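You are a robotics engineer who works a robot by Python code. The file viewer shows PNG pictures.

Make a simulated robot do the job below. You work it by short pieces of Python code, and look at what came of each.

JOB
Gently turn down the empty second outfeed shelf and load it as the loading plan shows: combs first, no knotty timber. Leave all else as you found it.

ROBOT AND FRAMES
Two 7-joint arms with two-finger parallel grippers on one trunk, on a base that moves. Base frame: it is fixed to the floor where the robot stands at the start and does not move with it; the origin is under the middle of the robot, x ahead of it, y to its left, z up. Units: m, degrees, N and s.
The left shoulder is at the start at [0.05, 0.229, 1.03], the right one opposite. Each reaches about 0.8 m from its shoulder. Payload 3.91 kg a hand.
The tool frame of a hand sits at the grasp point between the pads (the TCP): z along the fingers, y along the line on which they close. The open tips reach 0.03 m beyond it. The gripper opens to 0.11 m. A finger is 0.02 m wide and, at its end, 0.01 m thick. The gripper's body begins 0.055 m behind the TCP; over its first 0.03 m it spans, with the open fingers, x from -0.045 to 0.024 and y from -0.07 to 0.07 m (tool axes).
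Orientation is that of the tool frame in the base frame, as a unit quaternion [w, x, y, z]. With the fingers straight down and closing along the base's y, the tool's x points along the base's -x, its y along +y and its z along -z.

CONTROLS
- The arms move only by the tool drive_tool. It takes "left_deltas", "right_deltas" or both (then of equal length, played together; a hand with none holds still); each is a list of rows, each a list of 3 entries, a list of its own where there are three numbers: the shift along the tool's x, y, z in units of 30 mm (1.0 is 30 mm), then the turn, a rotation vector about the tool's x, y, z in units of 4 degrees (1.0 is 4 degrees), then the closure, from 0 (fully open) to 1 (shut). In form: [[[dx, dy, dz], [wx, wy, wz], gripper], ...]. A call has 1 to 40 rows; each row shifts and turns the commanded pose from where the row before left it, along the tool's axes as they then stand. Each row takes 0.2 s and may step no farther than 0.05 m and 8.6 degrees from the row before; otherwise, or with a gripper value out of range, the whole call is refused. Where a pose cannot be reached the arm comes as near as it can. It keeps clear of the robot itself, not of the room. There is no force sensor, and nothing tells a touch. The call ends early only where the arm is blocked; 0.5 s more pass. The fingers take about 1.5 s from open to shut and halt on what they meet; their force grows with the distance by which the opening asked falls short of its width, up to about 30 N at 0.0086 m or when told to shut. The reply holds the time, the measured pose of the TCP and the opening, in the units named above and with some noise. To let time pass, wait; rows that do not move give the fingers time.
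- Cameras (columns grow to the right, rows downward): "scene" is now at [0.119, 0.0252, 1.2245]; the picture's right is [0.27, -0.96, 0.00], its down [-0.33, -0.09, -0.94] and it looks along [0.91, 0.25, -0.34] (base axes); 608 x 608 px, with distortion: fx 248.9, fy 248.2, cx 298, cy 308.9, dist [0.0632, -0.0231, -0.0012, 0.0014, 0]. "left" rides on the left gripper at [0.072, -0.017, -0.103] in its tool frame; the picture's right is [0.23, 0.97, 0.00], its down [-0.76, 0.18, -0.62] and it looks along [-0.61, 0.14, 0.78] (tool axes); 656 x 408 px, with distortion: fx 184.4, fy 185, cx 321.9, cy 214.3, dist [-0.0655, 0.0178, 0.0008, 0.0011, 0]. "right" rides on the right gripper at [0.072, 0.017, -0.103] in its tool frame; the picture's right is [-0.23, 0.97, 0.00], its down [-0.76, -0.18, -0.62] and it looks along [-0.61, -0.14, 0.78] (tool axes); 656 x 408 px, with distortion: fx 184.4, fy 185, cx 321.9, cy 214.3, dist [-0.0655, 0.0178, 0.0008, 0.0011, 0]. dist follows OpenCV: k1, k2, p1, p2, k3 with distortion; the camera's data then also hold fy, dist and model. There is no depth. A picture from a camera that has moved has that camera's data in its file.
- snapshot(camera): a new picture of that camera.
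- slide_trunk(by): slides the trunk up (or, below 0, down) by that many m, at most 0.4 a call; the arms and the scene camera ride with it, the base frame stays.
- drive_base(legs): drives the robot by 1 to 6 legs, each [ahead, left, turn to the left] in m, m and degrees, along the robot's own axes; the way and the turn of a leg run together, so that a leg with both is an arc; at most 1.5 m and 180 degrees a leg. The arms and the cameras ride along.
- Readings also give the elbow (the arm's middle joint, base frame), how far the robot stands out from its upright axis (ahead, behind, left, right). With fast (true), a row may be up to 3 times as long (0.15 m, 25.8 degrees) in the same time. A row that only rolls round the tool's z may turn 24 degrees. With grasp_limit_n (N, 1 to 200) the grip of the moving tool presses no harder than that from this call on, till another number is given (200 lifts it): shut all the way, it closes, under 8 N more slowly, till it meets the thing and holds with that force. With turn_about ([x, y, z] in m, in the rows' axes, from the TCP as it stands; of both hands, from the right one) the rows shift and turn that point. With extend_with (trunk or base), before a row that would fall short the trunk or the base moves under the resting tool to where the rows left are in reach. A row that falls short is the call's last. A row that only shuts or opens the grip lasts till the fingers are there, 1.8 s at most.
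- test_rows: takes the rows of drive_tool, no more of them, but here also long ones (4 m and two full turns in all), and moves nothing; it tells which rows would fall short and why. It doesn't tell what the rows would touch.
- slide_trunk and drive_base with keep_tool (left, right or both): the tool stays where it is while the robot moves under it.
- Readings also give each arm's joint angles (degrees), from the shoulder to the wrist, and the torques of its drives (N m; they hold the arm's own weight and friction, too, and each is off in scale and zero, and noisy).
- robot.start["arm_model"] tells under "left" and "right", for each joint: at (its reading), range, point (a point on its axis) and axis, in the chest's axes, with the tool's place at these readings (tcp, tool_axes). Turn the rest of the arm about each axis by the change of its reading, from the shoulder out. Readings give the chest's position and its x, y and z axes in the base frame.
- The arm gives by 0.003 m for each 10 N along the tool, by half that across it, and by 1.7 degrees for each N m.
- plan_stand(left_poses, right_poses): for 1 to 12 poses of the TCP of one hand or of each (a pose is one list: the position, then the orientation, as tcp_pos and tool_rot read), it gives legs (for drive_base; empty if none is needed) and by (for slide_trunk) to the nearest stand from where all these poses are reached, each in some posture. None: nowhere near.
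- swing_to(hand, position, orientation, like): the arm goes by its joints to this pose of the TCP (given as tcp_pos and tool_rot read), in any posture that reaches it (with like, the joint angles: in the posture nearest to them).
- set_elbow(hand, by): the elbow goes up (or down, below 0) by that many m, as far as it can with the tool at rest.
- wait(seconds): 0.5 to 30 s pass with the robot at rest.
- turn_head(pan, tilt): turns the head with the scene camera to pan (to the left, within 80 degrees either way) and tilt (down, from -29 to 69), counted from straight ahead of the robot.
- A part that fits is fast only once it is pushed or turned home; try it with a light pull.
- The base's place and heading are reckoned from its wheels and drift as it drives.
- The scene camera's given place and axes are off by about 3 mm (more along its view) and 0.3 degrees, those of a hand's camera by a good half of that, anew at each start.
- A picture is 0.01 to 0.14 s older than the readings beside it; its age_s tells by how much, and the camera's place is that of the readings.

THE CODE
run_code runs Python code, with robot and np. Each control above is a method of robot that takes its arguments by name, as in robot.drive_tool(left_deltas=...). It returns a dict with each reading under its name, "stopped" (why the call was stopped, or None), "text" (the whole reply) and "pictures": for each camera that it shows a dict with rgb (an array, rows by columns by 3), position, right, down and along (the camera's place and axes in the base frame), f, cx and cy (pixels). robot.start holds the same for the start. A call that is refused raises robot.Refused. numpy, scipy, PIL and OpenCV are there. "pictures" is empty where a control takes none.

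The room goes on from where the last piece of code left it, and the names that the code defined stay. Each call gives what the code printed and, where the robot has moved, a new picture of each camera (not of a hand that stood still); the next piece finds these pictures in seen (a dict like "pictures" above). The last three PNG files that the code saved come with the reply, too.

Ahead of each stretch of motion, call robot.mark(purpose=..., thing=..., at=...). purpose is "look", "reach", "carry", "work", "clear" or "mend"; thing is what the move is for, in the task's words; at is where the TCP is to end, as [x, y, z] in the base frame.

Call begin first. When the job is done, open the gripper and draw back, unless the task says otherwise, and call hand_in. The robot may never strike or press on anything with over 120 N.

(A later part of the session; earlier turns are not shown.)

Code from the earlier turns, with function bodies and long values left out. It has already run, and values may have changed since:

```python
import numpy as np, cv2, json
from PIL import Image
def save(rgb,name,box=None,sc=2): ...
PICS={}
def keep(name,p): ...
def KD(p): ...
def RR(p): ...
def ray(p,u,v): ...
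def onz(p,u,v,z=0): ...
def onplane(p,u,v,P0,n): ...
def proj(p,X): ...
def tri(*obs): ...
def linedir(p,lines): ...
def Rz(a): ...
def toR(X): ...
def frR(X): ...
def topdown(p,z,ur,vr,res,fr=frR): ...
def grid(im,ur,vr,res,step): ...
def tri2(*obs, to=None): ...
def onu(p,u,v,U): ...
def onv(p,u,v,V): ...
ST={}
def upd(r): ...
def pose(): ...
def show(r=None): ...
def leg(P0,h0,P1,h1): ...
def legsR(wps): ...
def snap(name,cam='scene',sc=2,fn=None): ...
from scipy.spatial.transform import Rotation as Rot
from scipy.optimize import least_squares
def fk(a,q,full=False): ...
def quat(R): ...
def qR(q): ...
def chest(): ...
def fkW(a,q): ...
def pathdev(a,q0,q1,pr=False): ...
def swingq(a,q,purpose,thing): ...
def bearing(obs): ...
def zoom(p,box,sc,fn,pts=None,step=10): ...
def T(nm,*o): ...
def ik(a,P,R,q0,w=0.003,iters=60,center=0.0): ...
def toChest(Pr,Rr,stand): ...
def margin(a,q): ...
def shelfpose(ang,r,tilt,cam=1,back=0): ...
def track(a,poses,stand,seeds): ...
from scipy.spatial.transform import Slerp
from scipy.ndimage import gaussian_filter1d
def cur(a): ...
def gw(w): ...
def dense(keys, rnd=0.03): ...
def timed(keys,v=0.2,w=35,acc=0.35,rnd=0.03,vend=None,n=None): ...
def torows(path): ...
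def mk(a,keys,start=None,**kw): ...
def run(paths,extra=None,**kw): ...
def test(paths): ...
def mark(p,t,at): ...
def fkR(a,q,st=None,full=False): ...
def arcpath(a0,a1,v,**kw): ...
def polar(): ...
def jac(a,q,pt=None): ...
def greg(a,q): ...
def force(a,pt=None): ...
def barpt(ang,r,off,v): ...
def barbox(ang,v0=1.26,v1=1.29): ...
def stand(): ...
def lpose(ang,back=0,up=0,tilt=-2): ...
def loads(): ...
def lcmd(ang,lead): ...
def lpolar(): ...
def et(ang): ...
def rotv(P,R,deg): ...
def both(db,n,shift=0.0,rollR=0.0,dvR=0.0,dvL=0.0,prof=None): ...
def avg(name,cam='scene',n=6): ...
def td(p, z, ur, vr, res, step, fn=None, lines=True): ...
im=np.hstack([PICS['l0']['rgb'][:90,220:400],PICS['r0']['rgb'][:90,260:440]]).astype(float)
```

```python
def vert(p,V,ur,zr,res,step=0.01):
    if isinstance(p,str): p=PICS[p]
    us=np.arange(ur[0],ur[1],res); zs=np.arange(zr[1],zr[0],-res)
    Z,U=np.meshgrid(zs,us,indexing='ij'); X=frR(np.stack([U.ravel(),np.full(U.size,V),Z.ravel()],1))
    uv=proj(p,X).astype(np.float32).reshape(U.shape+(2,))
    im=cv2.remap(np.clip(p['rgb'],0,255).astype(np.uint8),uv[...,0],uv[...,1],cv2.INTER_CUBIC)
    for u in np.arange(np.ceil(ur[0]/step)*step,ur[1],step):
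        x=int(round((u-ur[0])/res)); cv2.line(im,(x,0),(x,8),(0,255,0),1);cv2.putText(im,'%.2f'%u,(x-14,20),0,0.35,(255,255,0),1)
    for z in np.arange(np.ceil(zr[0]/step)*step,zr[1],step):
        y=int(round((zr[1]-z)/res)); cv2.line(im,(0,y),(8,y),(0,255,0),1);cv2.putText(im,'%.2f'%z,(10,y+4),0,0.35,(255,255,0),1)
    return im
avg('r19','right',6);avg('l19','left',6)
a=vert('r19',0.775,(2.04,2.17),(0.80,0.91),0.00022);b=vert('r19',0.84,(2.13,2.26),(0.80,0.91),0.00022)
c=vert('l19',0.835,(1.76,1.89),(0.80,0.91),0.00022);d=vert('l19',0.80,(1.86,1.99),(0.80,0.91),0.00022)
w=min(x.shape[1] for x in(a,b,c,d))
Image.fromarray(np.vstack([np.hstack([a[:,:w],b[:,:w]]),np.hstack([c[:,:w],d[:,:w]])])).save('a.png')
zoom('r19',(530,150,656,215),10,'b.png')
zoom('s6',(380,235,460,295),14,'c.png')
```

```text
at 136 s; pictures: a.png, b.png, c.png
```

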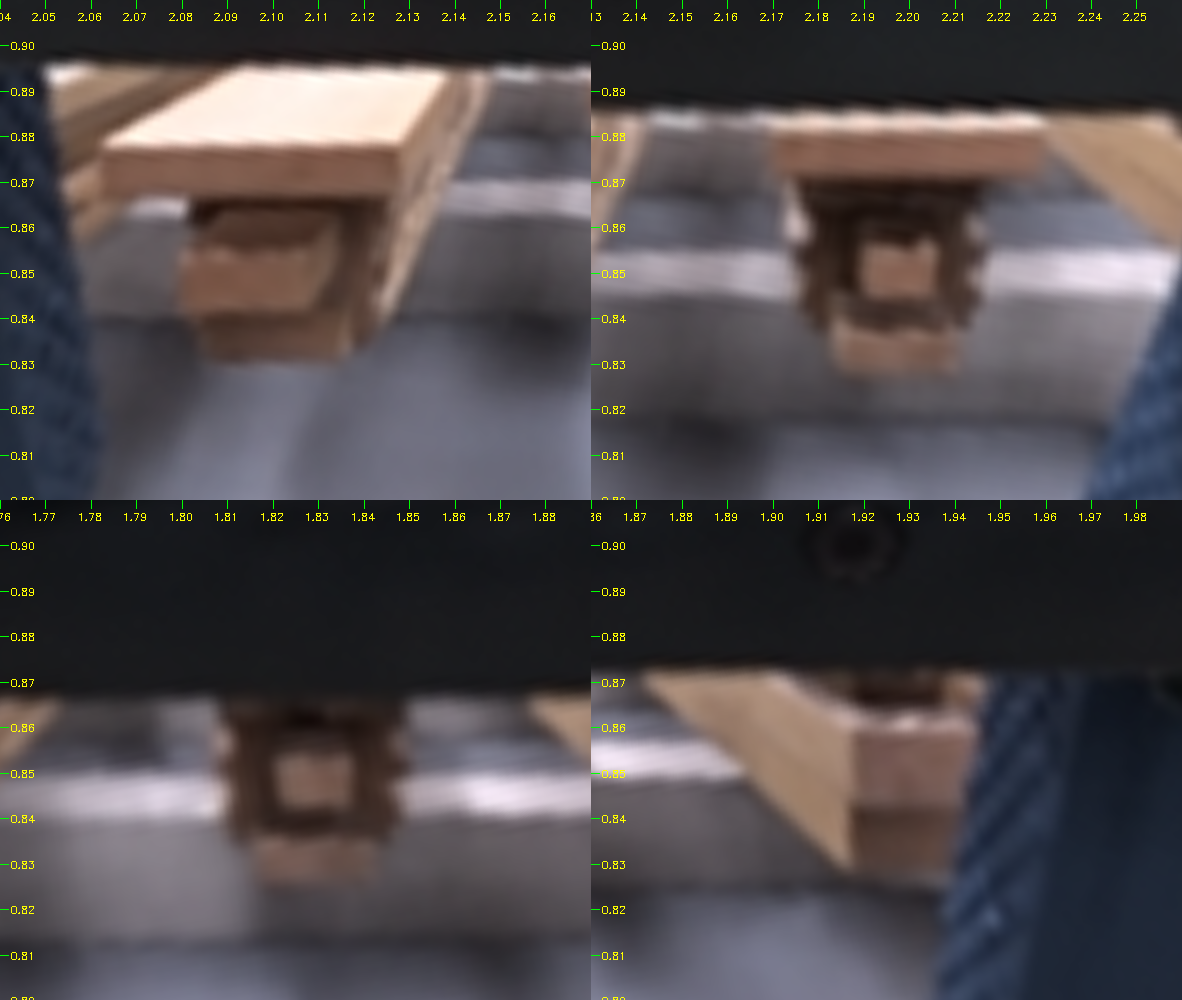

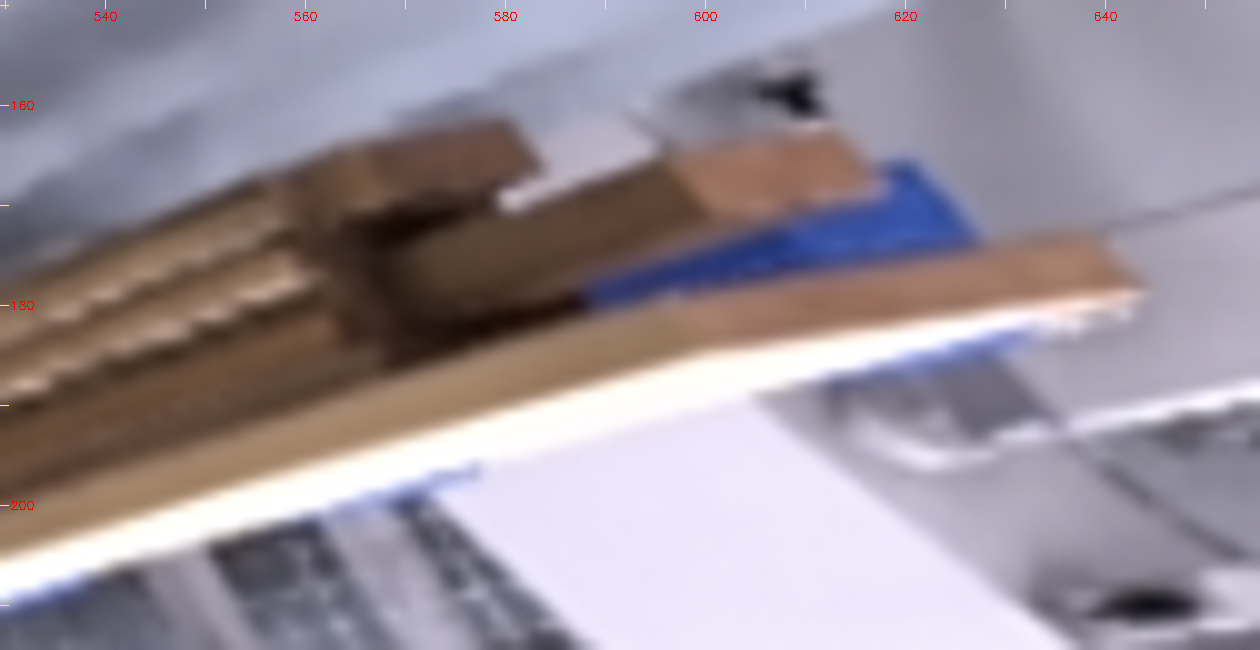

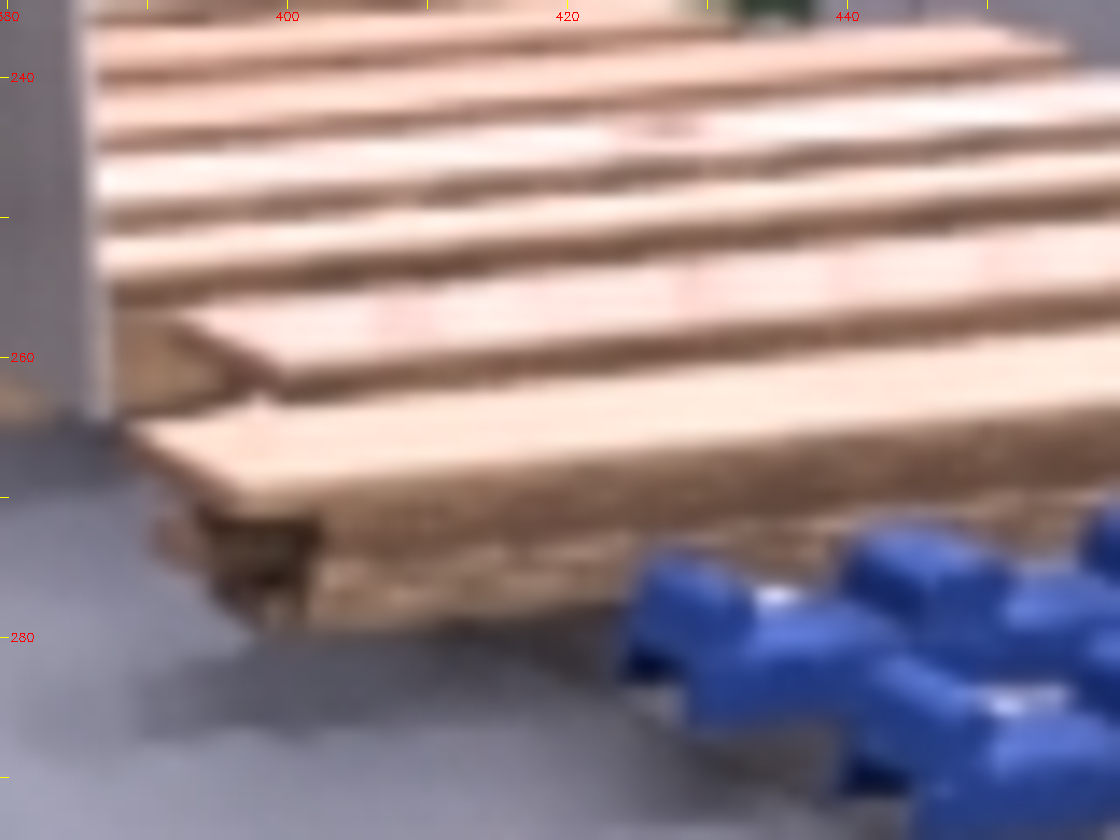

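```python
def down(yaw,tilt=0):
    # fingers down, leaning by tilt toward heading yaw (deg in rack frame); camera on the near side
    f=np.array([np.cos(np.radians(yaw)),np.sin(np.radians(yaw)),0]);k=np.radians(tilt)
    z=np.array([0,0,-1.])*np.cos(k)+f*np.sin(k);x=-f*np.cos(k)+np.array([0,0,-1.])*np.sin(k);return np.stack([x,np.cross(z,x),z],1)
def best(a,P,R,st,seeds=None):
    out=[]
    for q0 in seeds or [[30,20,-30,70,20,-70,0],[60,40,-60,70,70,-80,20],[45,5,0,50,0,-70,0]]:
        q,e=ik(a,*toChest(P,R,st),q0,center=0.2)
        if e<2e-3: out.append((margin(a,q),q))
    if not out: return None
    m,q=max(out,key=lambda o:o[0]);return np.round(q).astype(int).tolist()
for st in[(1.76,0.47,105,1.23),(1.76,0.47,105,1.15),(1.78,0.49,100,1.15),(1.74,0.49,100,1.18)]:
    for tilt in(0,15):
        print(st,tilt,best('left',[1.55,1.04,0.858],down(91,tilt),st),best('right',[1.63,1.04,0.858],down(91,tilt),st))
Ut=1.375
for st in[(Ut+0.28,-0.25,180,1.23),(Ut+0.28,-0.25,180,1.15)]:
    for tilt in(0,15):
        print(st,tilt,best('left',[Ut-0.21,-0.6,0.79],down(180,tilt),st),best('right',[Ut-0.21,-0.25,0.79],down(180,tilt),st))
for st in[(Ut+0.28,-0.25,165,1.15),(Ut+0.28,-0.25,155,1.15),(Ut+0.25,-0.25,165,1.12)]:
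    print(st,[best('left',[Ut-d,-0.425,0.85],down(90,0),st,[[50,20,-30,50,20,-70,-80],[50,20,-30,50,20,-70,80]]) for d in(0.395,0.317)],[best('right',[Ut-d,-0.425,0.85],down(270,15),st,[[50,20,-30,50,20,-70,-80],[50,20,-30,50,20,-70,80]]) for d in(0.035,0.112,0.185)])
```

```text
(1.76, 0.47, 105, 1.23) 0 [69, -9, -72, 17, 64, -76, 12] [67, -7, -72, 29, 61, -79, 48]
(1.76, 0.47, 105, 1.23) 15 [62, 8, -72, 53, 53, -70, 30] [61, 2, -74, 52, 45, -77, 64]
(1.76, 0.47, 105, 1.15) 0 [74, 1, -73, 38, 67, -87, 21] [73, -1, -73, 43, 66, -89, 55]
(1.76, 0.47, 105, 1.15) 15 [68, 12, -72, 62, 57, -79, 33] [69, 5, -74, 62, 51, -86, 67]
(1.78, 0.49, 100, 1.15) 0 [71, 18, -73, 59, 69, -90, 30] [74, -13, -75, 32, 67, -86, 53]
(1.78, 0.49, 100, 1.15) 15 [65, 25, -70, 77, 57, -81, 38] [70, -5, -77, 54, 51, -84, 67]
(1.74, 0.49, 100, 1.18) 0 [68, 12, -74, 56, 66, -87, 32] [69, -4, -74, 44, 63, -86, 55]
(1.74, 0.49, 100, 1.18) 15 [63, 20, -72, 74, 54, -79, 42] [65, 2, -76, 62, 48, -83, 67]
(1.655, -0.25, 180, 1.23) 0 [46, 46, -66, 71, 65, -72, 22] [54, 3, -77, 57, 54, -79, 54]
(1.655, -0.25, 180, 1.23) 15 [39, 53, -64, 83, 55, -58, 31] [49, 8, -78, 71, 37, -75, 65]
(1.655, -0.25, 180, 1.15) 0 [53, 52, -65, 82, 69, -81, 26] [61, 7, -78, 69, 61, -87, 60]
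(1.655, -0.25, 180, 1.15) 15 [45, 59, -62, 94, 59, -67, 34] [57, 11, -78, 82, 44, -84, 68]
(1.655, -0.25, 165, 1.15) [[66, 30, -55, 45, 60, -90, -67], [57, 44, -57, 77, 66, -93, -50]] [None, None, None]
(1.655, -0.25, 155, 1.15) [[57, 49, -50, 62, 65, -91, -60], [45, 60, -47, 88, 70, -91, -46]] [None, None, None]
(1.625, -0.25, 165, 1.12) [[66, 38, -59, 62, 66, -94, -58], [62, 51, -63, 88, 72, -93, -43]] [None, None, None]
at 136 s; pictures: none, as the robot has not moved
```

```python
def viaStand(P,R,st):
    # world pose now that becomes (P,R) after the base has gone to st
    u,v,h,_=stand();Pb,_h=pose();Pb=toR(Pb);Q=Rz(np.radians(h-st[2]))
    return Pb+Q@(np.array(P,float)-[st[0],st[1],0]),Q@R
def go(wps):
    r=robot.drive_base(legs=legsR(wps));show(r);return r
TS=(1.745,0.495,104)
TC=13
paths={}
for a,P,w in[('left',[1.55,1.025,0.975],0.062),('right',[1.87,1.0,1.01],0.062)]:
    Pw,Rw=viaStand(P,down(91,TC),TS);P0,R0=cur(a)
    mid=P0+(Pw-P0)*[0.3,0.3,0.75]
    paths[a]=mk(a,[(mid,Slerp([0,1],Rot.from_matrix([R0,Rw]))(0.3).as_matrix(),gw(w)),(Pw,Rw,gw(w))],rnd=0.06,n=11)
test(paths)
mark('reach','combs',[1.55,1.04,0.858])
r=run(paths)
r=upd(robot.turn_head(pan=0,tilt=40))
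go([TS])
avg('s20',n=3);avg('l20','left',3);avg('r20','right',3)
save(PICS['s20']['rgb'],'a.png');save(PICS['l20']['rgb'],'b.png')
```

```text
every row is in reach
left rows 11 err mm [0.3 0.7 0.3] deg [-0.1  0.   0.1]
right rows 11 err mm [-0.2  0.3  1.2] deg [ 0.1 -0.1  0. ]
t 138.2 stopped None | base R [2.007  0.2608] 91.6 | chest z 1.2308 out [0.594, 0.295, 0.295, 0.478]
  left R [1.9306 0.8212 0.9753] w 0.0616 q [42.4, -12.0, -14.8, 77.8, -0.1, -108.7, 6.1] elb [1.8399 0.5252 1.0211]
  right R [2.2372 0.7276 1.0112] w 0.0625 q [38.9, 36.6, -29.7, 113.3, 45.7, -115.2, 52.6] elb [2.406  0.4967 1.0428]
t 142.0 stopped None | base R [1.7529 0.4901] 103.9 | chest z 1.2314 out [0.593, 0.295, 0.295, 0.479]
  left R [1.561  1.0201 0.9759] w 0.0616 q [42.3, -12.0, -14.8, 78.0, -0.1, -108.6, 6.1] elb [1.5342 0.7096 1.0221]
  right R [1.8809 0.9928 1.0116] w 0.0625 q [38.8, 36.6, -29.6, 113.4, 45.6, -115.2, 52.5] elb [2.0954 0.8024 1.0414]
at 142 s; pictures: scene, right, left, a.png, b.png
```

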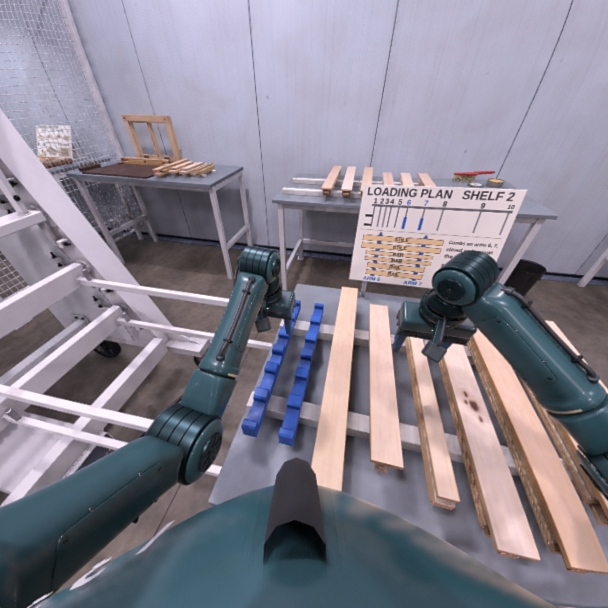

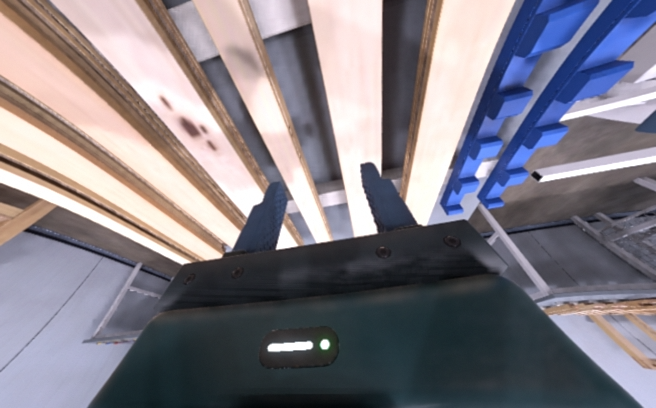

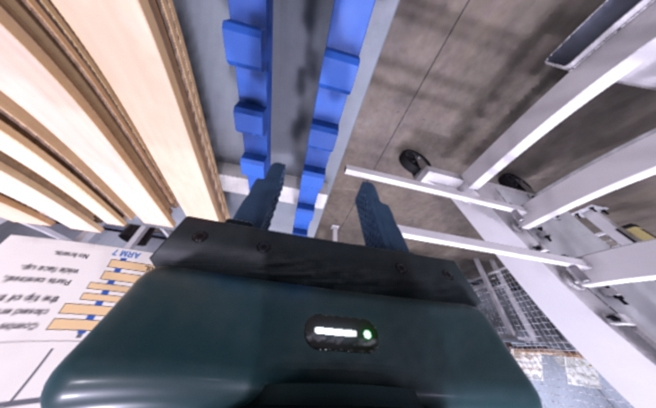

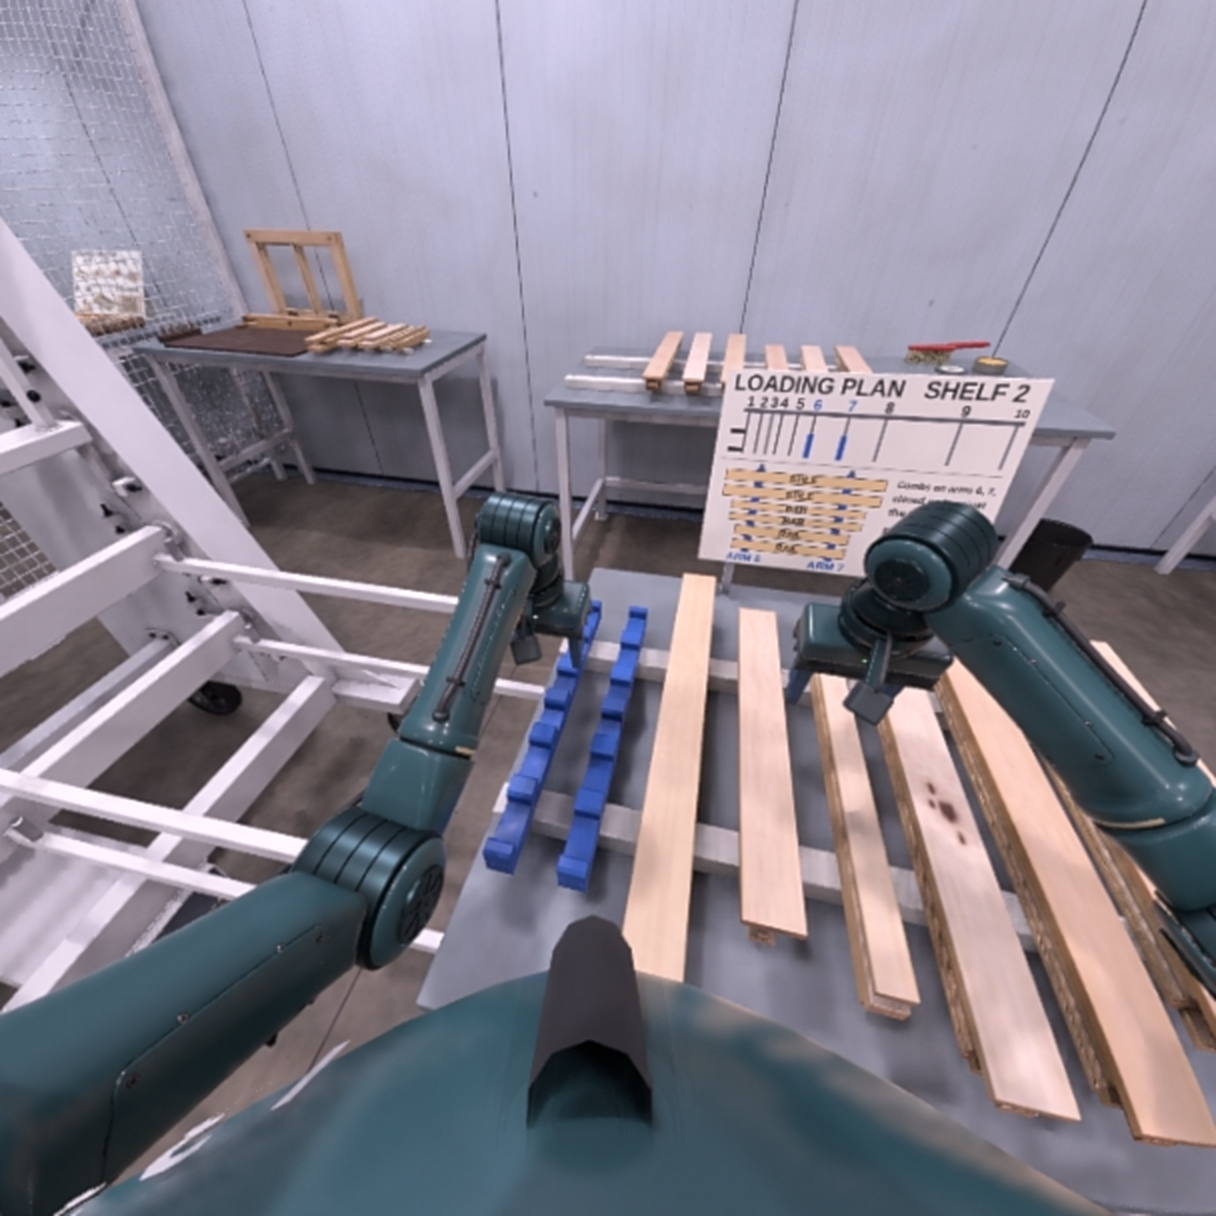

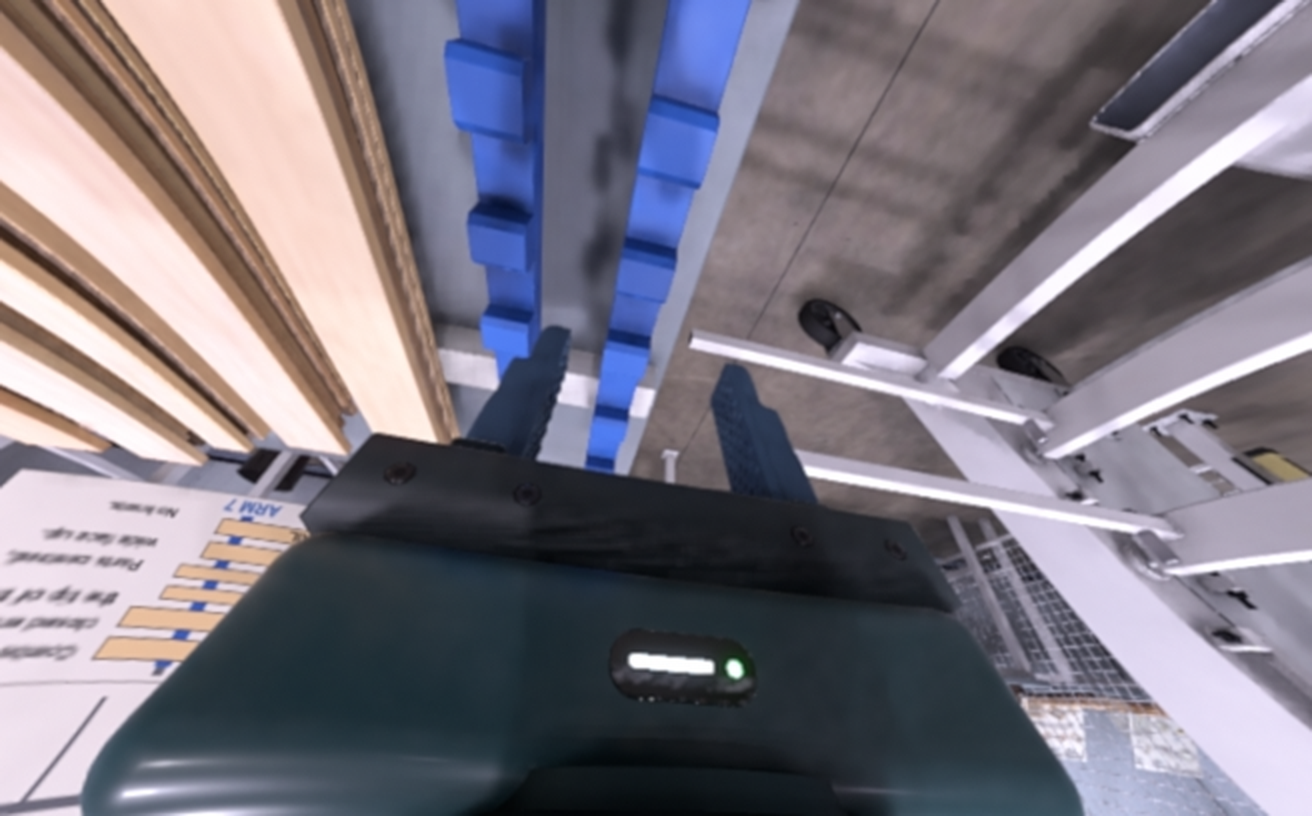

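```python
ims=[td(k,0.870,(1.50,1.70),(0.80,1.29),0.0005,0.02) for k in('s20','l20','r20')]
Image.fromarray(np.hstack(ims)).save('a.png')
zoom('r20',(430,0,656,225),5,'b.png')
save(PICS['s20']['rgb'],'c.png',box=(345,180,535,295),sc=6)
```

```text
at 142 s; pictures: a.png, b.png, c.png
```

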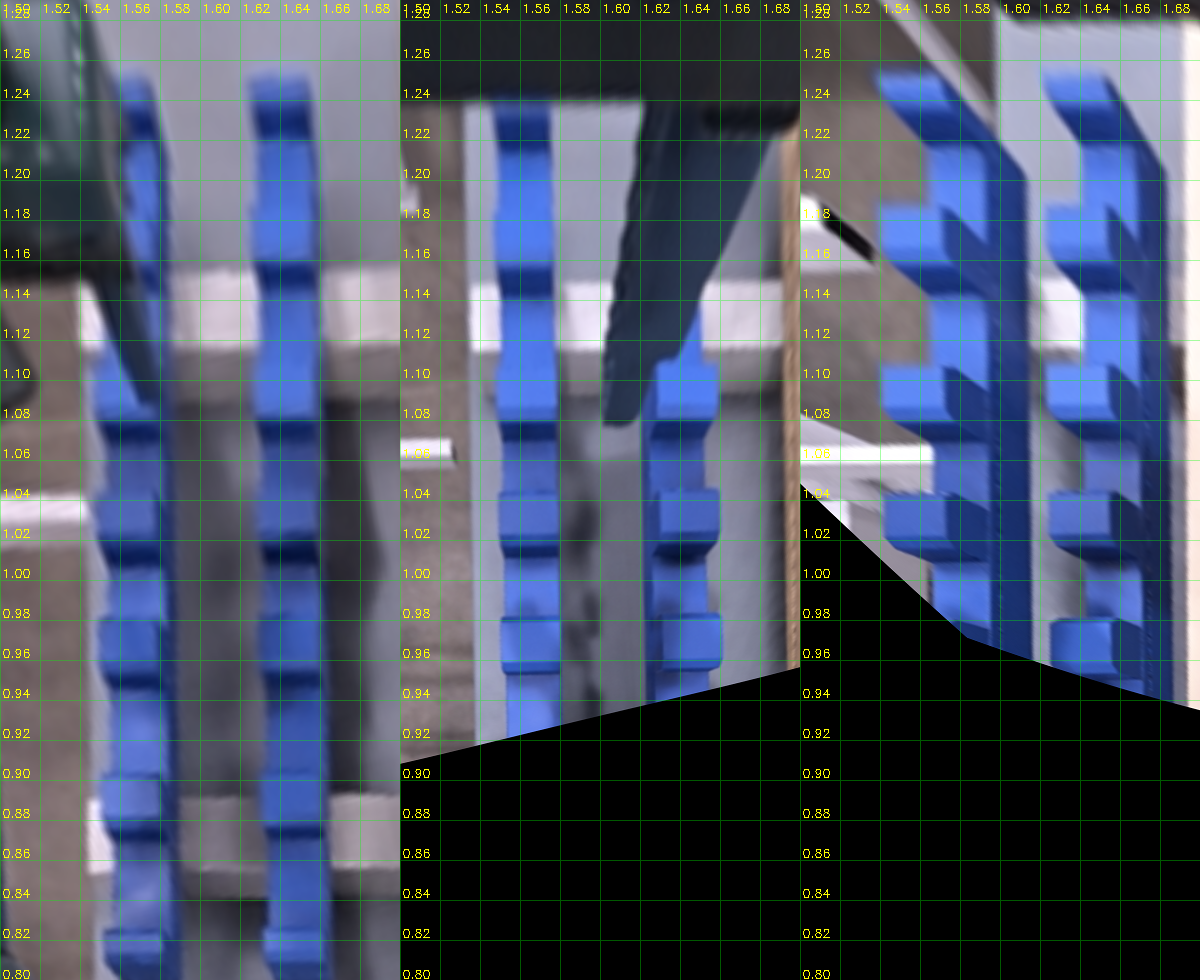

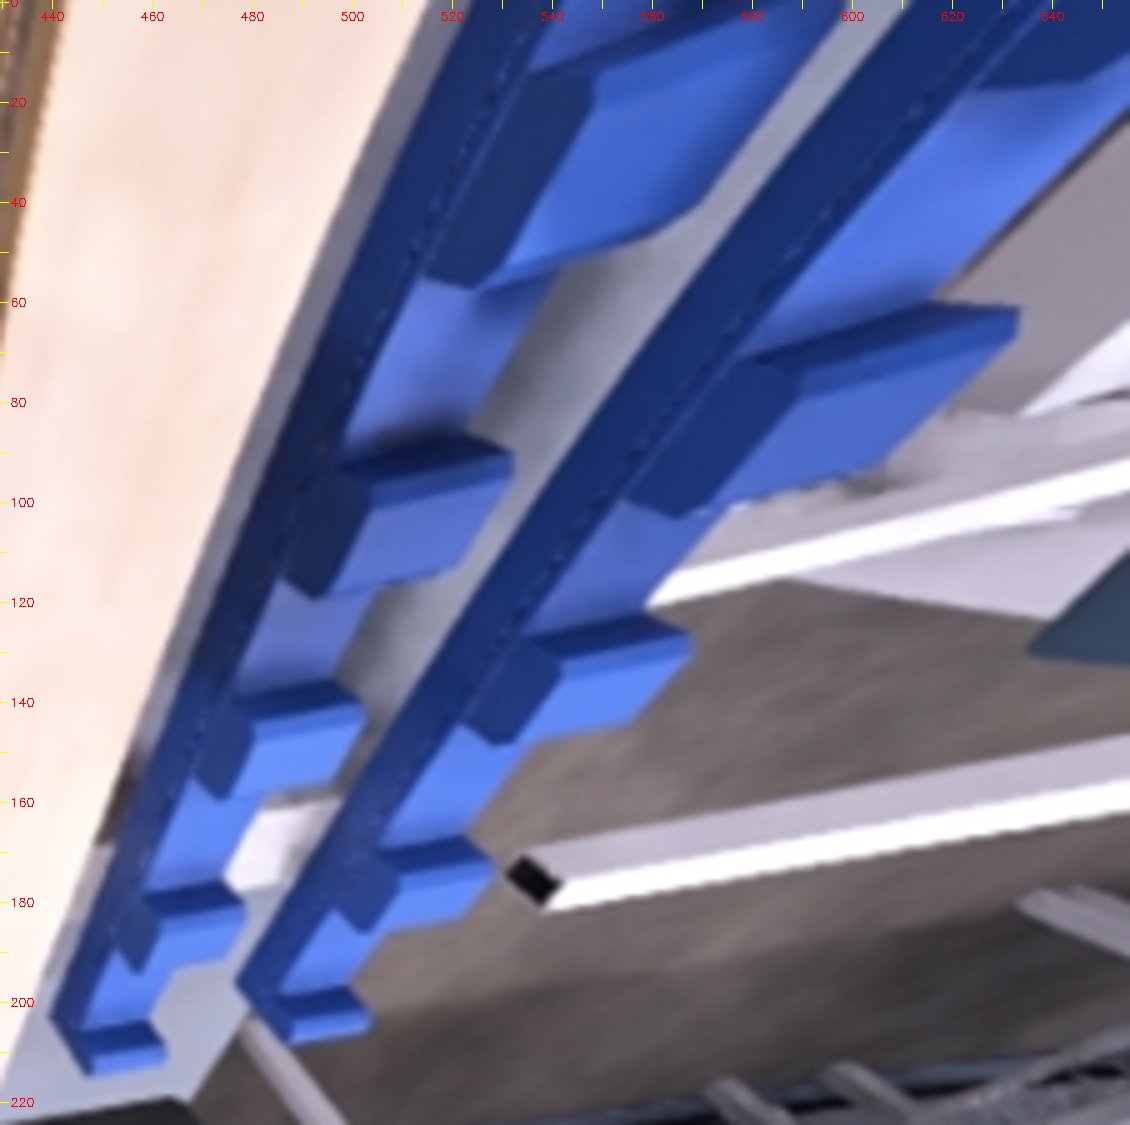

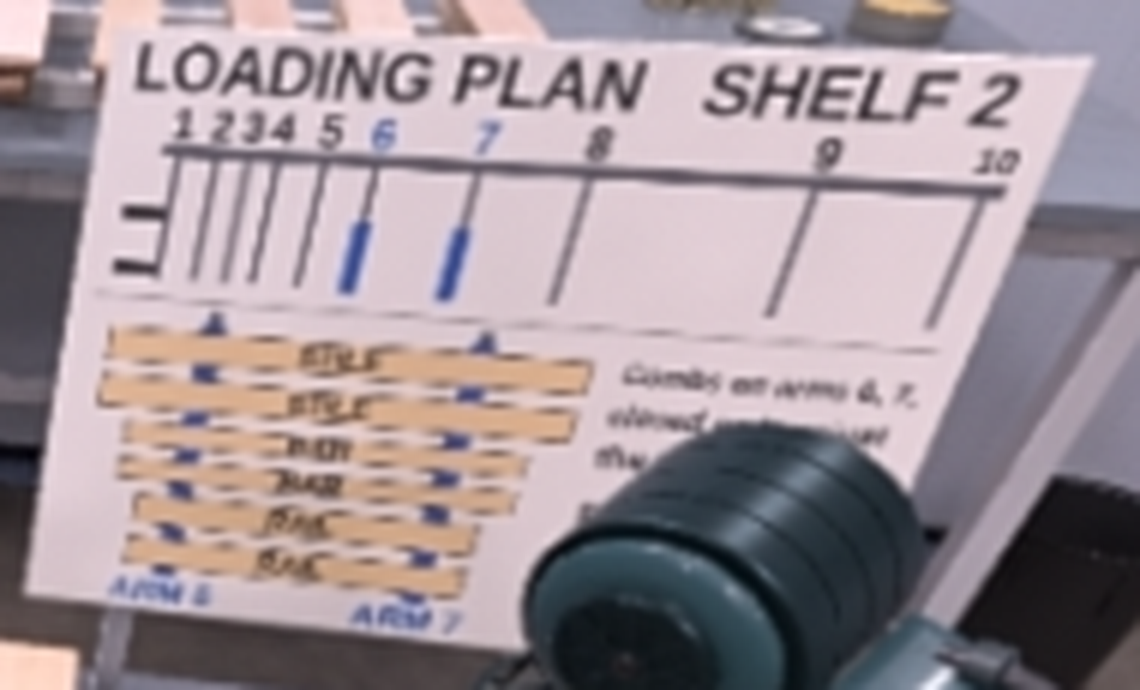

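```python
from scipy.ndimage import map_coordinates
def projR(p,X): return proj(p,frR(X))
def occluded(O,X,boxes,eps=0.0012):
    # boxes: (origin, Rot, lo, hi) in rack frame
    occ=np.zeros(len(X),bool)
    for o,R,lo,hi in boxes:
        a=(O-o)@R;b=(X-o)@R;d=b-a;d=np.where(abs(d)<1e-9,1e-9,d)
        t1=(np.array(lo)+eps-a)/d;t2=(np.array(hi)-eps-a)/d
        tn=np.minimum(t1,t2).max(1);tf=np.maximum(t1,t2).min(1);occ|=(tn<tf)&(tn<1)&(tf>0)
    return occ
def handboxes(a,P,R,w):
    B=[(P,R,[-0.047,-0.075,-0.09],[0.026,0.075,-0.053]),(P,R,[-0.05,-0.09,-0.14],[0.03,0.09,-0.07]),(P,R,[-0.055,-0.055,-0.24],[0.055,0.055,-0.12])]
    for sg in(1,-1): B.append((P,R,[-0.014,min(sg*(w/2-0.003),sg*(w/2+0.022)),-0.06],[0.014,max(sg*(w/2-0.003),sg*(w/2+0.022)),0.034]))
    return B
def linkbox(A,B,r):
    z=(B-A);L=np.linalg.norm(z);z=z/L;x=np.cross(z,[0.1,0.2,1]);x/=np.linalg.norm(x);return (A,np.stack([x,np.cross(z,x),z],1),[-r,-r,-r],[r,r,L+r])
def robotboxes(cam):
    B=[]
    for a in('left','right'):
        P,R=cur(a);B+=handboxes(a,P,R,ST[a+'_grip_width'])[:(None if a!=cam else 0)]
        if a==cam:
            hb=handboxes(a,P,R,ST[a+'_grip_width']);B+=[hb[0]]+hb[3:]+[(P,R,[-0.05,-0.085,-0.12],[0.027,0.085,-0.075])];continue
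        pts=fkR(a,ST[a+'_joint angles'],full=True)[2]
        B+=[linkbox(pts[3],pts[5],0.045),linkbox(pts[2]+(pts[3]-pts[2])*0.1,pts[3],0.05),(P,R,[0.02,-0.045,-0.16],[0.105,0.045,-0.08])]
    return B
def shot(name,cam='scene',n=3):
    p=avg(name,cam,n);p.pop('all');p['occ']=robotboxes(cam);p['cam']=cam
    p['hands']={a:cur(a) for a in('left','right')};p['stand']=stand();return p
def fit(pics,model,x0,free=None,search=(5,3,2,1.5),thr=5,prior=None,fn=None,box=None,sc=3,verbose=True):
    x=np.array(x0,float);free=list(range(len(x))) if free is None else free
    for sr in search:
        D=[]
        for k in pics:
            p=PICS[k] if isinstance(k,str) else k;S,boxes=model(x);S=np.array(S);O=toR(p['position'])
            idx=[];ts=[]
            for i,(A,B) in enumerate(S):
                uv=projR(p,[A,B]);L=np.linalg.norm(uv[0]-uv[1]) if uv.min()>-5e3 else 150
                n=int(np.clip(L/3,1,60));idx+=[i]*n;ts+=list((np.arange(n)+.5)/n)
            idx=np.array(idx);ts=np.array(ts)[:,None];X=S[idx,0]*(1-ts)+S[idx,1]*ts;dv=S[idx,1]-S[idx,0];dv/=np.linalg.norm(dv,axis=1)[:,None]
            uv=projR(p,X);t=projR(p,X+dv*0.001)-uv;t/=np.linalg.norm(t,axis=1)[:,None]+1e-12;nn=np.stack([-t[:,1],t[:,0]],1)
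            H,W=p['rgb'].shape[:2];ok=(uv[:,0]>3)&(uv[:,0]<W-4)&(uv[:,1]>3)&(uv[:,1]<H-4)&~occluded(O,X,boxes+p.get('occ',[]))
            idx,ts,uv,t,nn=idx[ok],ts[ok],uv[ok],t[ok],nn[ok]
            off=np.arange(-sr-1,sr+1.01,0.25);prof=0
            if len(uv)==0: continue
            for tt in(-0.8,0,0.8):
                q=uv[:,None]+nn[:,None]*off[None,:,None]+t[:,None]*tt
                prof=prof+np.stack([map_coordinates(p['rgb'][...,c].astype(float),[q[...,1],q[...,0]],order=1,mode='nearest') for c in range(3)],-1)/3
            g=np.linalg.norm(gaussian_filter1d(prof,2.0,axis=1,order=1,mode='nearest'),axis=-1)*4
            pk=(g[:,1:-1]>g[:,:-2])&(g[:,1:-1]>=g[:,2:]);sco=np.sqrt(g[:,1:-1])*pk*np.exp(-0.5*(off[1:-1]/(0.6*sr))**2)*(abs(off[1:-1])<=sr)
            j=sco.argmax(1)+1;ar=np.arange(len(j));g0,g1,g2=g[ar,j-1],g[ar,j],g[ar,j+1];o=off[j]+0.25*0.5*(g0-g2)/(g0-2*g1+g2-1e-9)
            ok=(sco.max(1)>0)&(g1>thr);D.append((p,idx[ok],ts[ok],(uv+nn*o[:,None])[ok],nn[ok]))
        def res(y,parts=False):
            z=x.copy();z[free]=y;S=np.array(model(z)[0]);out=[]
            for p,idx,ts,tg,nn in D: out.append(((projR(p,S[idx,0]*(1-ts)+S[idx,1]*ts)-tg)*nn).sum(1))
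            if parts: return out
            if prior: out.append(np.array([(z[i]-m)/sd*0.3 for i,(m,sd) in prior.items()]))
            return np.concatenate(out)
        sol=least_squares(res,x[free],loss='cauchy',f_scale=max(0.3,sr/5),x_scale='jac');x[free]=sol.x
    parts=res(x[free],True)
    if verbose: print('fit n',[len(r_) for r_ in parts],'mad',[round(float(np.median(abs(r_))),2) for r_ in parts],'x',np.round(x,4))
    if fn:
        S=np.array(model(x)[0]);ims=[]
        for (p,idx,ts,tg,nn) in D:
            uv=projR(p,S[idx,0]*(1-ts)+S[idx,1]*ts);b=box or (max(0,int(uv[:,0].min())-12),max(0,int(uv[:,1].min())-12),min(p['rgb'].shape[1],int(uv[:,0].max())+12),min(p['rgb'].shape[0],int(uv[:,1].max())+12))
            k=min(900/(b[3]-b[1]),1400/len(D)/(b[2]-b[0]),8)
            im=cv2.resize(np.clip(p['rgb'],0,255).astype(np.uint8)[b[1]:b[3],b[0]:b[2]],None,fx=k,fy=k,interpolation=cv2.INTER_CUBIC)
            for a_ in uv: cv2.circle(im,(int((a_[0]-b[0]+.5)*k),int((a_[1]-b[1]+.5)*k)),1,(0,255,0),-1)
            ims.append(im)
        Hh=max(i.shape[0] for i in ims);Image.fromarray(np.hstack([np.pad(i,((0,Hh-i.shape[0]),(0,4),(0,0))) for i in ims])).save(fn)
    return x
# comb frame: origin under the middle tooth at leg bottom, x toward the open end, z up
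CS=dict(w=0.030,hf=0.027,ht=0.045,tw=0.032,ch=0.004,p1=0.064,p2=0.078,e0=-0.222,e1=0.222)
def combgeo(o,R,c=None):
    c=c or CS;w,hf,ht,tw,ch=c['w']/2,c['hf'],c['ht'],c['tw']/2,c['ch']
    cs=[-c['p1']-2*c['p2'],-c['p1']-c['p2'],-c['p1'],0,c['p1'],c['p1']+c['p2'],c['p1']+2*c['p2']]
    S=[];B=[(o,R,[c['e0'],-w,0],[c['e1'],w,hf])]
    for y in(-w,w): S.append([[c['e0'],y,0],[c['e1'],y,0]])
    for e in(c['e0'],c['e1']):
        for y in(-w,w): S.append([[e,y,0],[e,y,ht-ch]])
    S.append([[c['e0'],-w,0],[c['e0'],w,0]])
    for i,m in enumerate(cs):
        a,b=max(m-tw,c['e0']),min(m+tw,c['e1'])
        B+=[(o,R,[a,-w,0],[b,w,ht-ch]),(o,R,[a+ch,-w,0],[b-ch,w,ht])]
        for y in(-w,w):
            S.append([[a+ch,y,ht],[b-ch,y,ht]])
            if i<6: S.append([[b,y,hf],[cs[i+1]-tw,y,hf]])
        for e,e2 in((a,a+ch),(b,b-ch)):
            S+=[[[e,-w,ht-ch],[e,w,ht-ch]],[[e2,-w,ht],[e2,w,ht]]]
            if c['e0']<e<c['e1']: S.append([[e,-w,hf],[e,w,hf]])
    return list(np.array(S)@R.T+o),B
for k,c in(('s20','scene'),('l20','left'),('r20','right')): shot(k,c)
KEYS=list(CS)
def m2(x):
    c=dict(zip(KEYS,x[7:]));S1,B1=combgeo(np.array([x[0],x[1],x[6]]),Rz(np.radians(x[2])),c);S2,B2=combgeo(np.array([x[3],x[4],x[6]]),Rz(np.radians(x[5])),c);return S1+S2,B1+B2
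x0=[1.563,1.031,90.8,1.643,1.031,91,0.83]+[CS[k] for k in KEYS]
x=fit(['s20','l20','r20'],m2,x0,search=(3,2,2,1.5),fn='a.png');print(dict(zip(KEYS,np.round(x[7:],4))))
for k in('s20','l20','r20'): fit([k],m2,x,free=[0,1,2,3,4,5,6],search=(3,2,1.5))
```

```text
Traceback (most recent call last):
  File "code52", line 97, in <module>
    x=fit(['s20','l20','r20'],m2,x0,search=(3,2,2,1.5),fn='a.png');print(dict(zip(KEYS,np.round(x[7:],4))))
  File "code52", line 59, in fit
    sol=least_squares(res,x[free],loss='cauchy',f_scale=max(0.3,sr/5),x_scale='jac');x[free]=sol.x
  File "code52", line 55, in res
    for p,idx,ts,tg,nn in D: out.append(((projR(p,S[idx,0]*(1-ts)+S[idx,1]*ts)-tg)*nn).sum(1))
                                                  ~^^^^^^^
IndexError: index 144 is out of bounds for axis 0 with size 144
at 142 s; pictures: none, as the robot has not moved
```

```python
def combgeo(o,R,c=None):
    c=c or CS;w,hf,ht,tw,ch=c['w']/2,c['hf'],c['ht'],c['tw']/2,c['ch']
    cs=[-c['p1']-2*c['p2'],-c['p1']-c['p2'],-c['p1'],0,c['p1'],c['p1']+c['p2'],c['p1']+2*c['p2']]
    S=[];B=[(o,R,[c['e0'],-w,0],[c['e1'],w,hf])]
    for y in(-w,w): S.append([[c['e0'],y,0],[c['e1'],y,0]])
    for e in(c['e0'],c['e1']):
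        for y in(-w,w): S.append([[e,y,0],[e,y,ht-ch]])
    S.append([[c['e0'],-w,0],[c['e0'],w,0]])
    for i,m in enumerate(cs):
        a,b=(c['e0'] if i==0 else m-tw),(c['e1'] if i==6 else m+tw)
        B+=[(o,R,[a,-w,0],[b,w,ht-ch]),(o,R,[a+ch,-w,0],[b-ch,w,ht])]
        for y in(-w,w):
            S.append([[a+ch,y,ht],[b-ch,y,ht]])
            if i<6: S.append([[b,y,hf],[cs[i+1]-tw,y,hf]])
        for j,(e,e2) in enumerate(((a,a+ch),(b,b-ch))):
            S+=[[[e,-w,ht-ch],[e,w,ht-ch]],[[e2,-w,ht],[e2,w,ht]]]
            if (i,j) not in((0,0),(6,1)): S.append([[e,-w,hf],[e,w,hf]])
    return list(np.array(S)@R.T+o),B
x=fit(['s20','l20','r20'],m2,x0,search=(3,2,2,1.5),fn='a.png');print(dict(zip(KEYS,np.round(x[7:],4))))
for k in('s20','l20','r20'): fit([k],m2,x,free=[0,1,2,3,4,5,6],search=(3,2,1.5))
xr=fit(['r20'],m2,x,free=[0,1,2,3,4,5,7,8,9,10,11,12,13,15],search=(3,2,1.5),fn='b.png');print(dict(zip(KEYS,np.round(xr[7:],4))))
```

```text
fit n [356, 484, 641] mad [0.23, 0.31, 0.22] x [ 1.5641  1.0303 90.8955  1.6439  1.0315 90.7623  0.8362  0.0295  0.0205  0.0384  0.0293  0.0039  0.063   0.078  -0.2224  0.2181]
{'w': np.float64(0.0295), 'hf': np.float64(0.0205), 'ht': np.float64(0.0384), 'tw': np.float64(0.0293), 'ch': np.float64(0.0039), 'p1': np.float64(0.063), 'p2': np.float64(0.078), 'e0': np.float64(-0.2224), 'e1': np.float64(0.2181)}
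fit n [356] mad [0.18] x [ 1.564   1.0303 90.9428  1.6438  1.0313 90.9689  0.8369  0.0295  0.0205  0.0384  0.0293  0.0039  0.063   0.078  -0.2224  0.2181]
fit n [482] mad [0.2] x [ 1.5642  1.0303 90.9042  1.6433  1.0317 91.2485  0.8363  0.0295  0.0205  0.0384  0.0293  0.0039  0.063   0.078  -0.2224  0.2181]
fit n [645] mad [0.17] x [ 1.5645  1.0298 90.7664  1.6447  1.0308 90.6909  0.8369  0.0295  0.0205  0.0384  0.0293  0.0039  0.063   0.078  -0.2224  0.2181]
fit n [667] mad [0.12] x [ 1.5632  1.0297 90.7078  1.6438  1.0306 90.7147  0.8362  0.0301  0.0201  0.0383  0.028   0.0041  0.0633  0.0784 -0.2224  0.2186]
{'w': np.float64(0.0301), 'hf': np.float64(0.0201), 'ht': np.float64(0.0383), 'tw': np.float64(0.028), 'ch': np.float64(0.0041), 'p1': np.float64(0.0633), 'p2': np.float64(0.0784), 'e0': np.float64(-0.2224), 'e1': np.float64(0.2186)}
at 142 s; pictures: a.png, b.png
```

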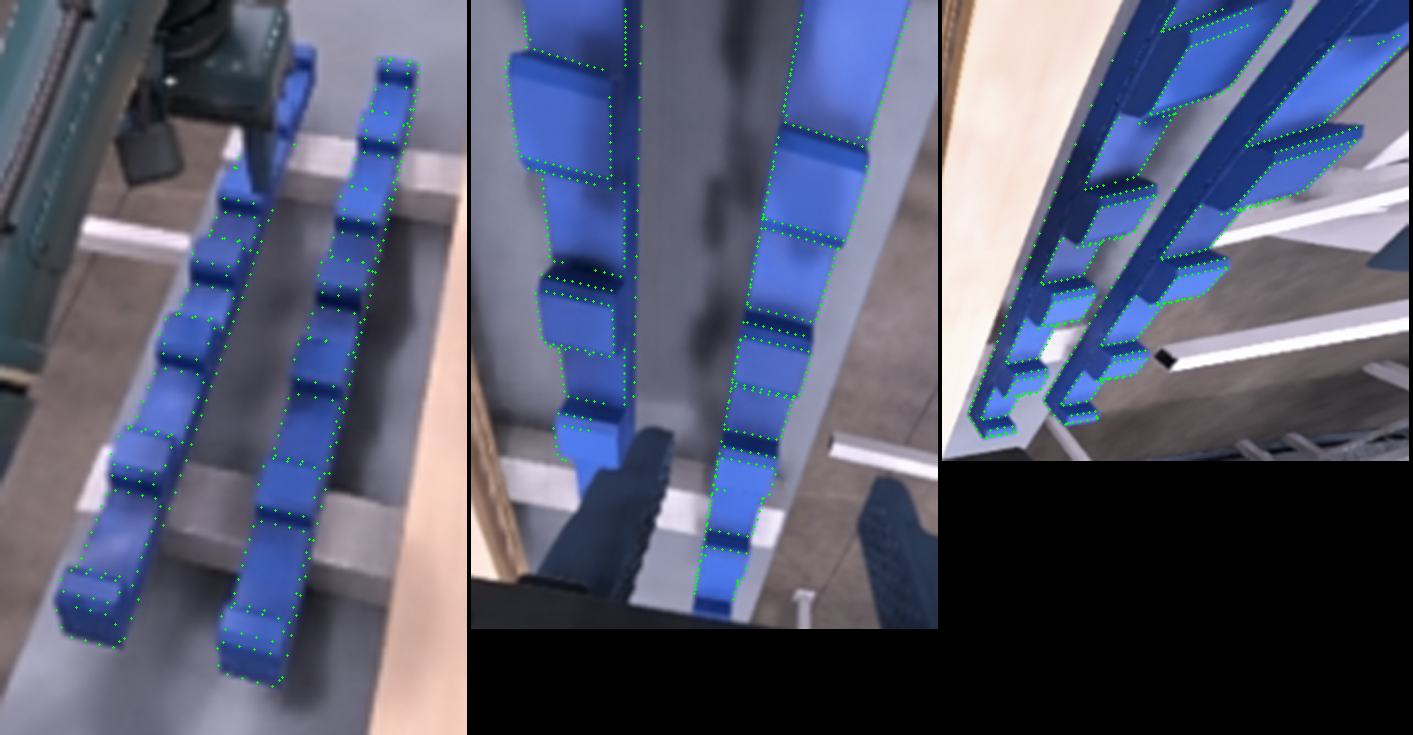

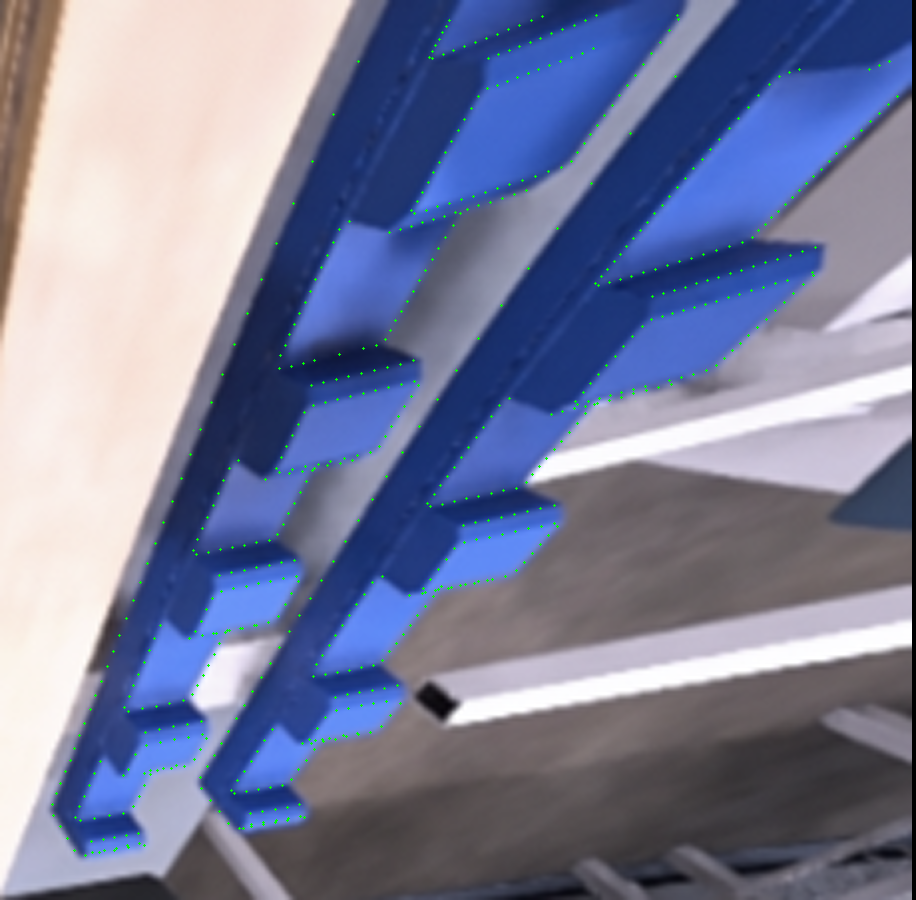

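```python
CS.update(w=0.030,hf=0.0203,ht=0.0383,tw=0.0288,ch=0.004,p1=0.0632,p2=0.0782,e0=-0.2224,e1=0.2184)
C1=np.array([1.5641,1.0303,0.8363]);C2=np.array([1.644,1.0312,0.8363]);HG=0.025
SHUT=[[[0,0,0],[0,0,0],1.0]]
Pg=C1+[0,0,HG];Rg=down(90.9,TC)
mark('reach','first comb',Pg)
r=run({'left':mk('left',[(Pg+[0,0,0.06],Rg),(Pg,Rg)],v=0.14,rnd=0.03)},extra={'left':SHUT})
shot('l21','left');shot('s21')
def m1(x): return combgeo(np.array(x[:3]),Rz(np.radians(x[3]))@Rot.from_euler('yx',x[4:6],degrees=True).as_matrix())
x=fit(['l21','s21'],m1,[*C1,90.9,0,0],search=(4,2,1.5),fn='a.png');fit(['l21'],m1,x,free=[0,1,3],search=(3,2,1.5));print(cur('left'))
```

```text
left rows 7 err mm [ 0.9 -0.3 -0.6] deg [ 0.1  0.1 -0.1]
t 144.3 stopped None | base R [1.7525 0.4904] 103.9 | chest z 1.2307 out [0.603, 0.295, 0.295, 0.478]
  left R [1.565  1.03   0.8607] w 0.0299 q [36.9, -11.2, -15.9, 64.3, -0.7, -89.5, 6.4] elb [1.5328 0.6903 0.9991]
  right R [1.8799 0.9909 1.0105] w 0.0625 q [38.8, 36.6, -29.6, 113.4, 45.6, -115.2, 52.5] elb [2.0954 0.8024 1.0414]
fit n [116, 80] mad [0.3, 0.26] x [ 1.5659  1.0309  0.838  90.4282 -0.5264 -3.0138]
fit n [123] mad [0.29] x [ 1.5658  1.0309  0.838  90.5348 -0.5264 -3.0138]
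(array([1.565 , 1.03  , 0.8607]), array([[ 0.0128, -0.9999, -0.005 ],
       [-0.9739, -0.0136,  0.2266],
       [-0.2266,  0.002 , -0.974 ]]))
at 144 s; pictures: scene, left, a.png
```

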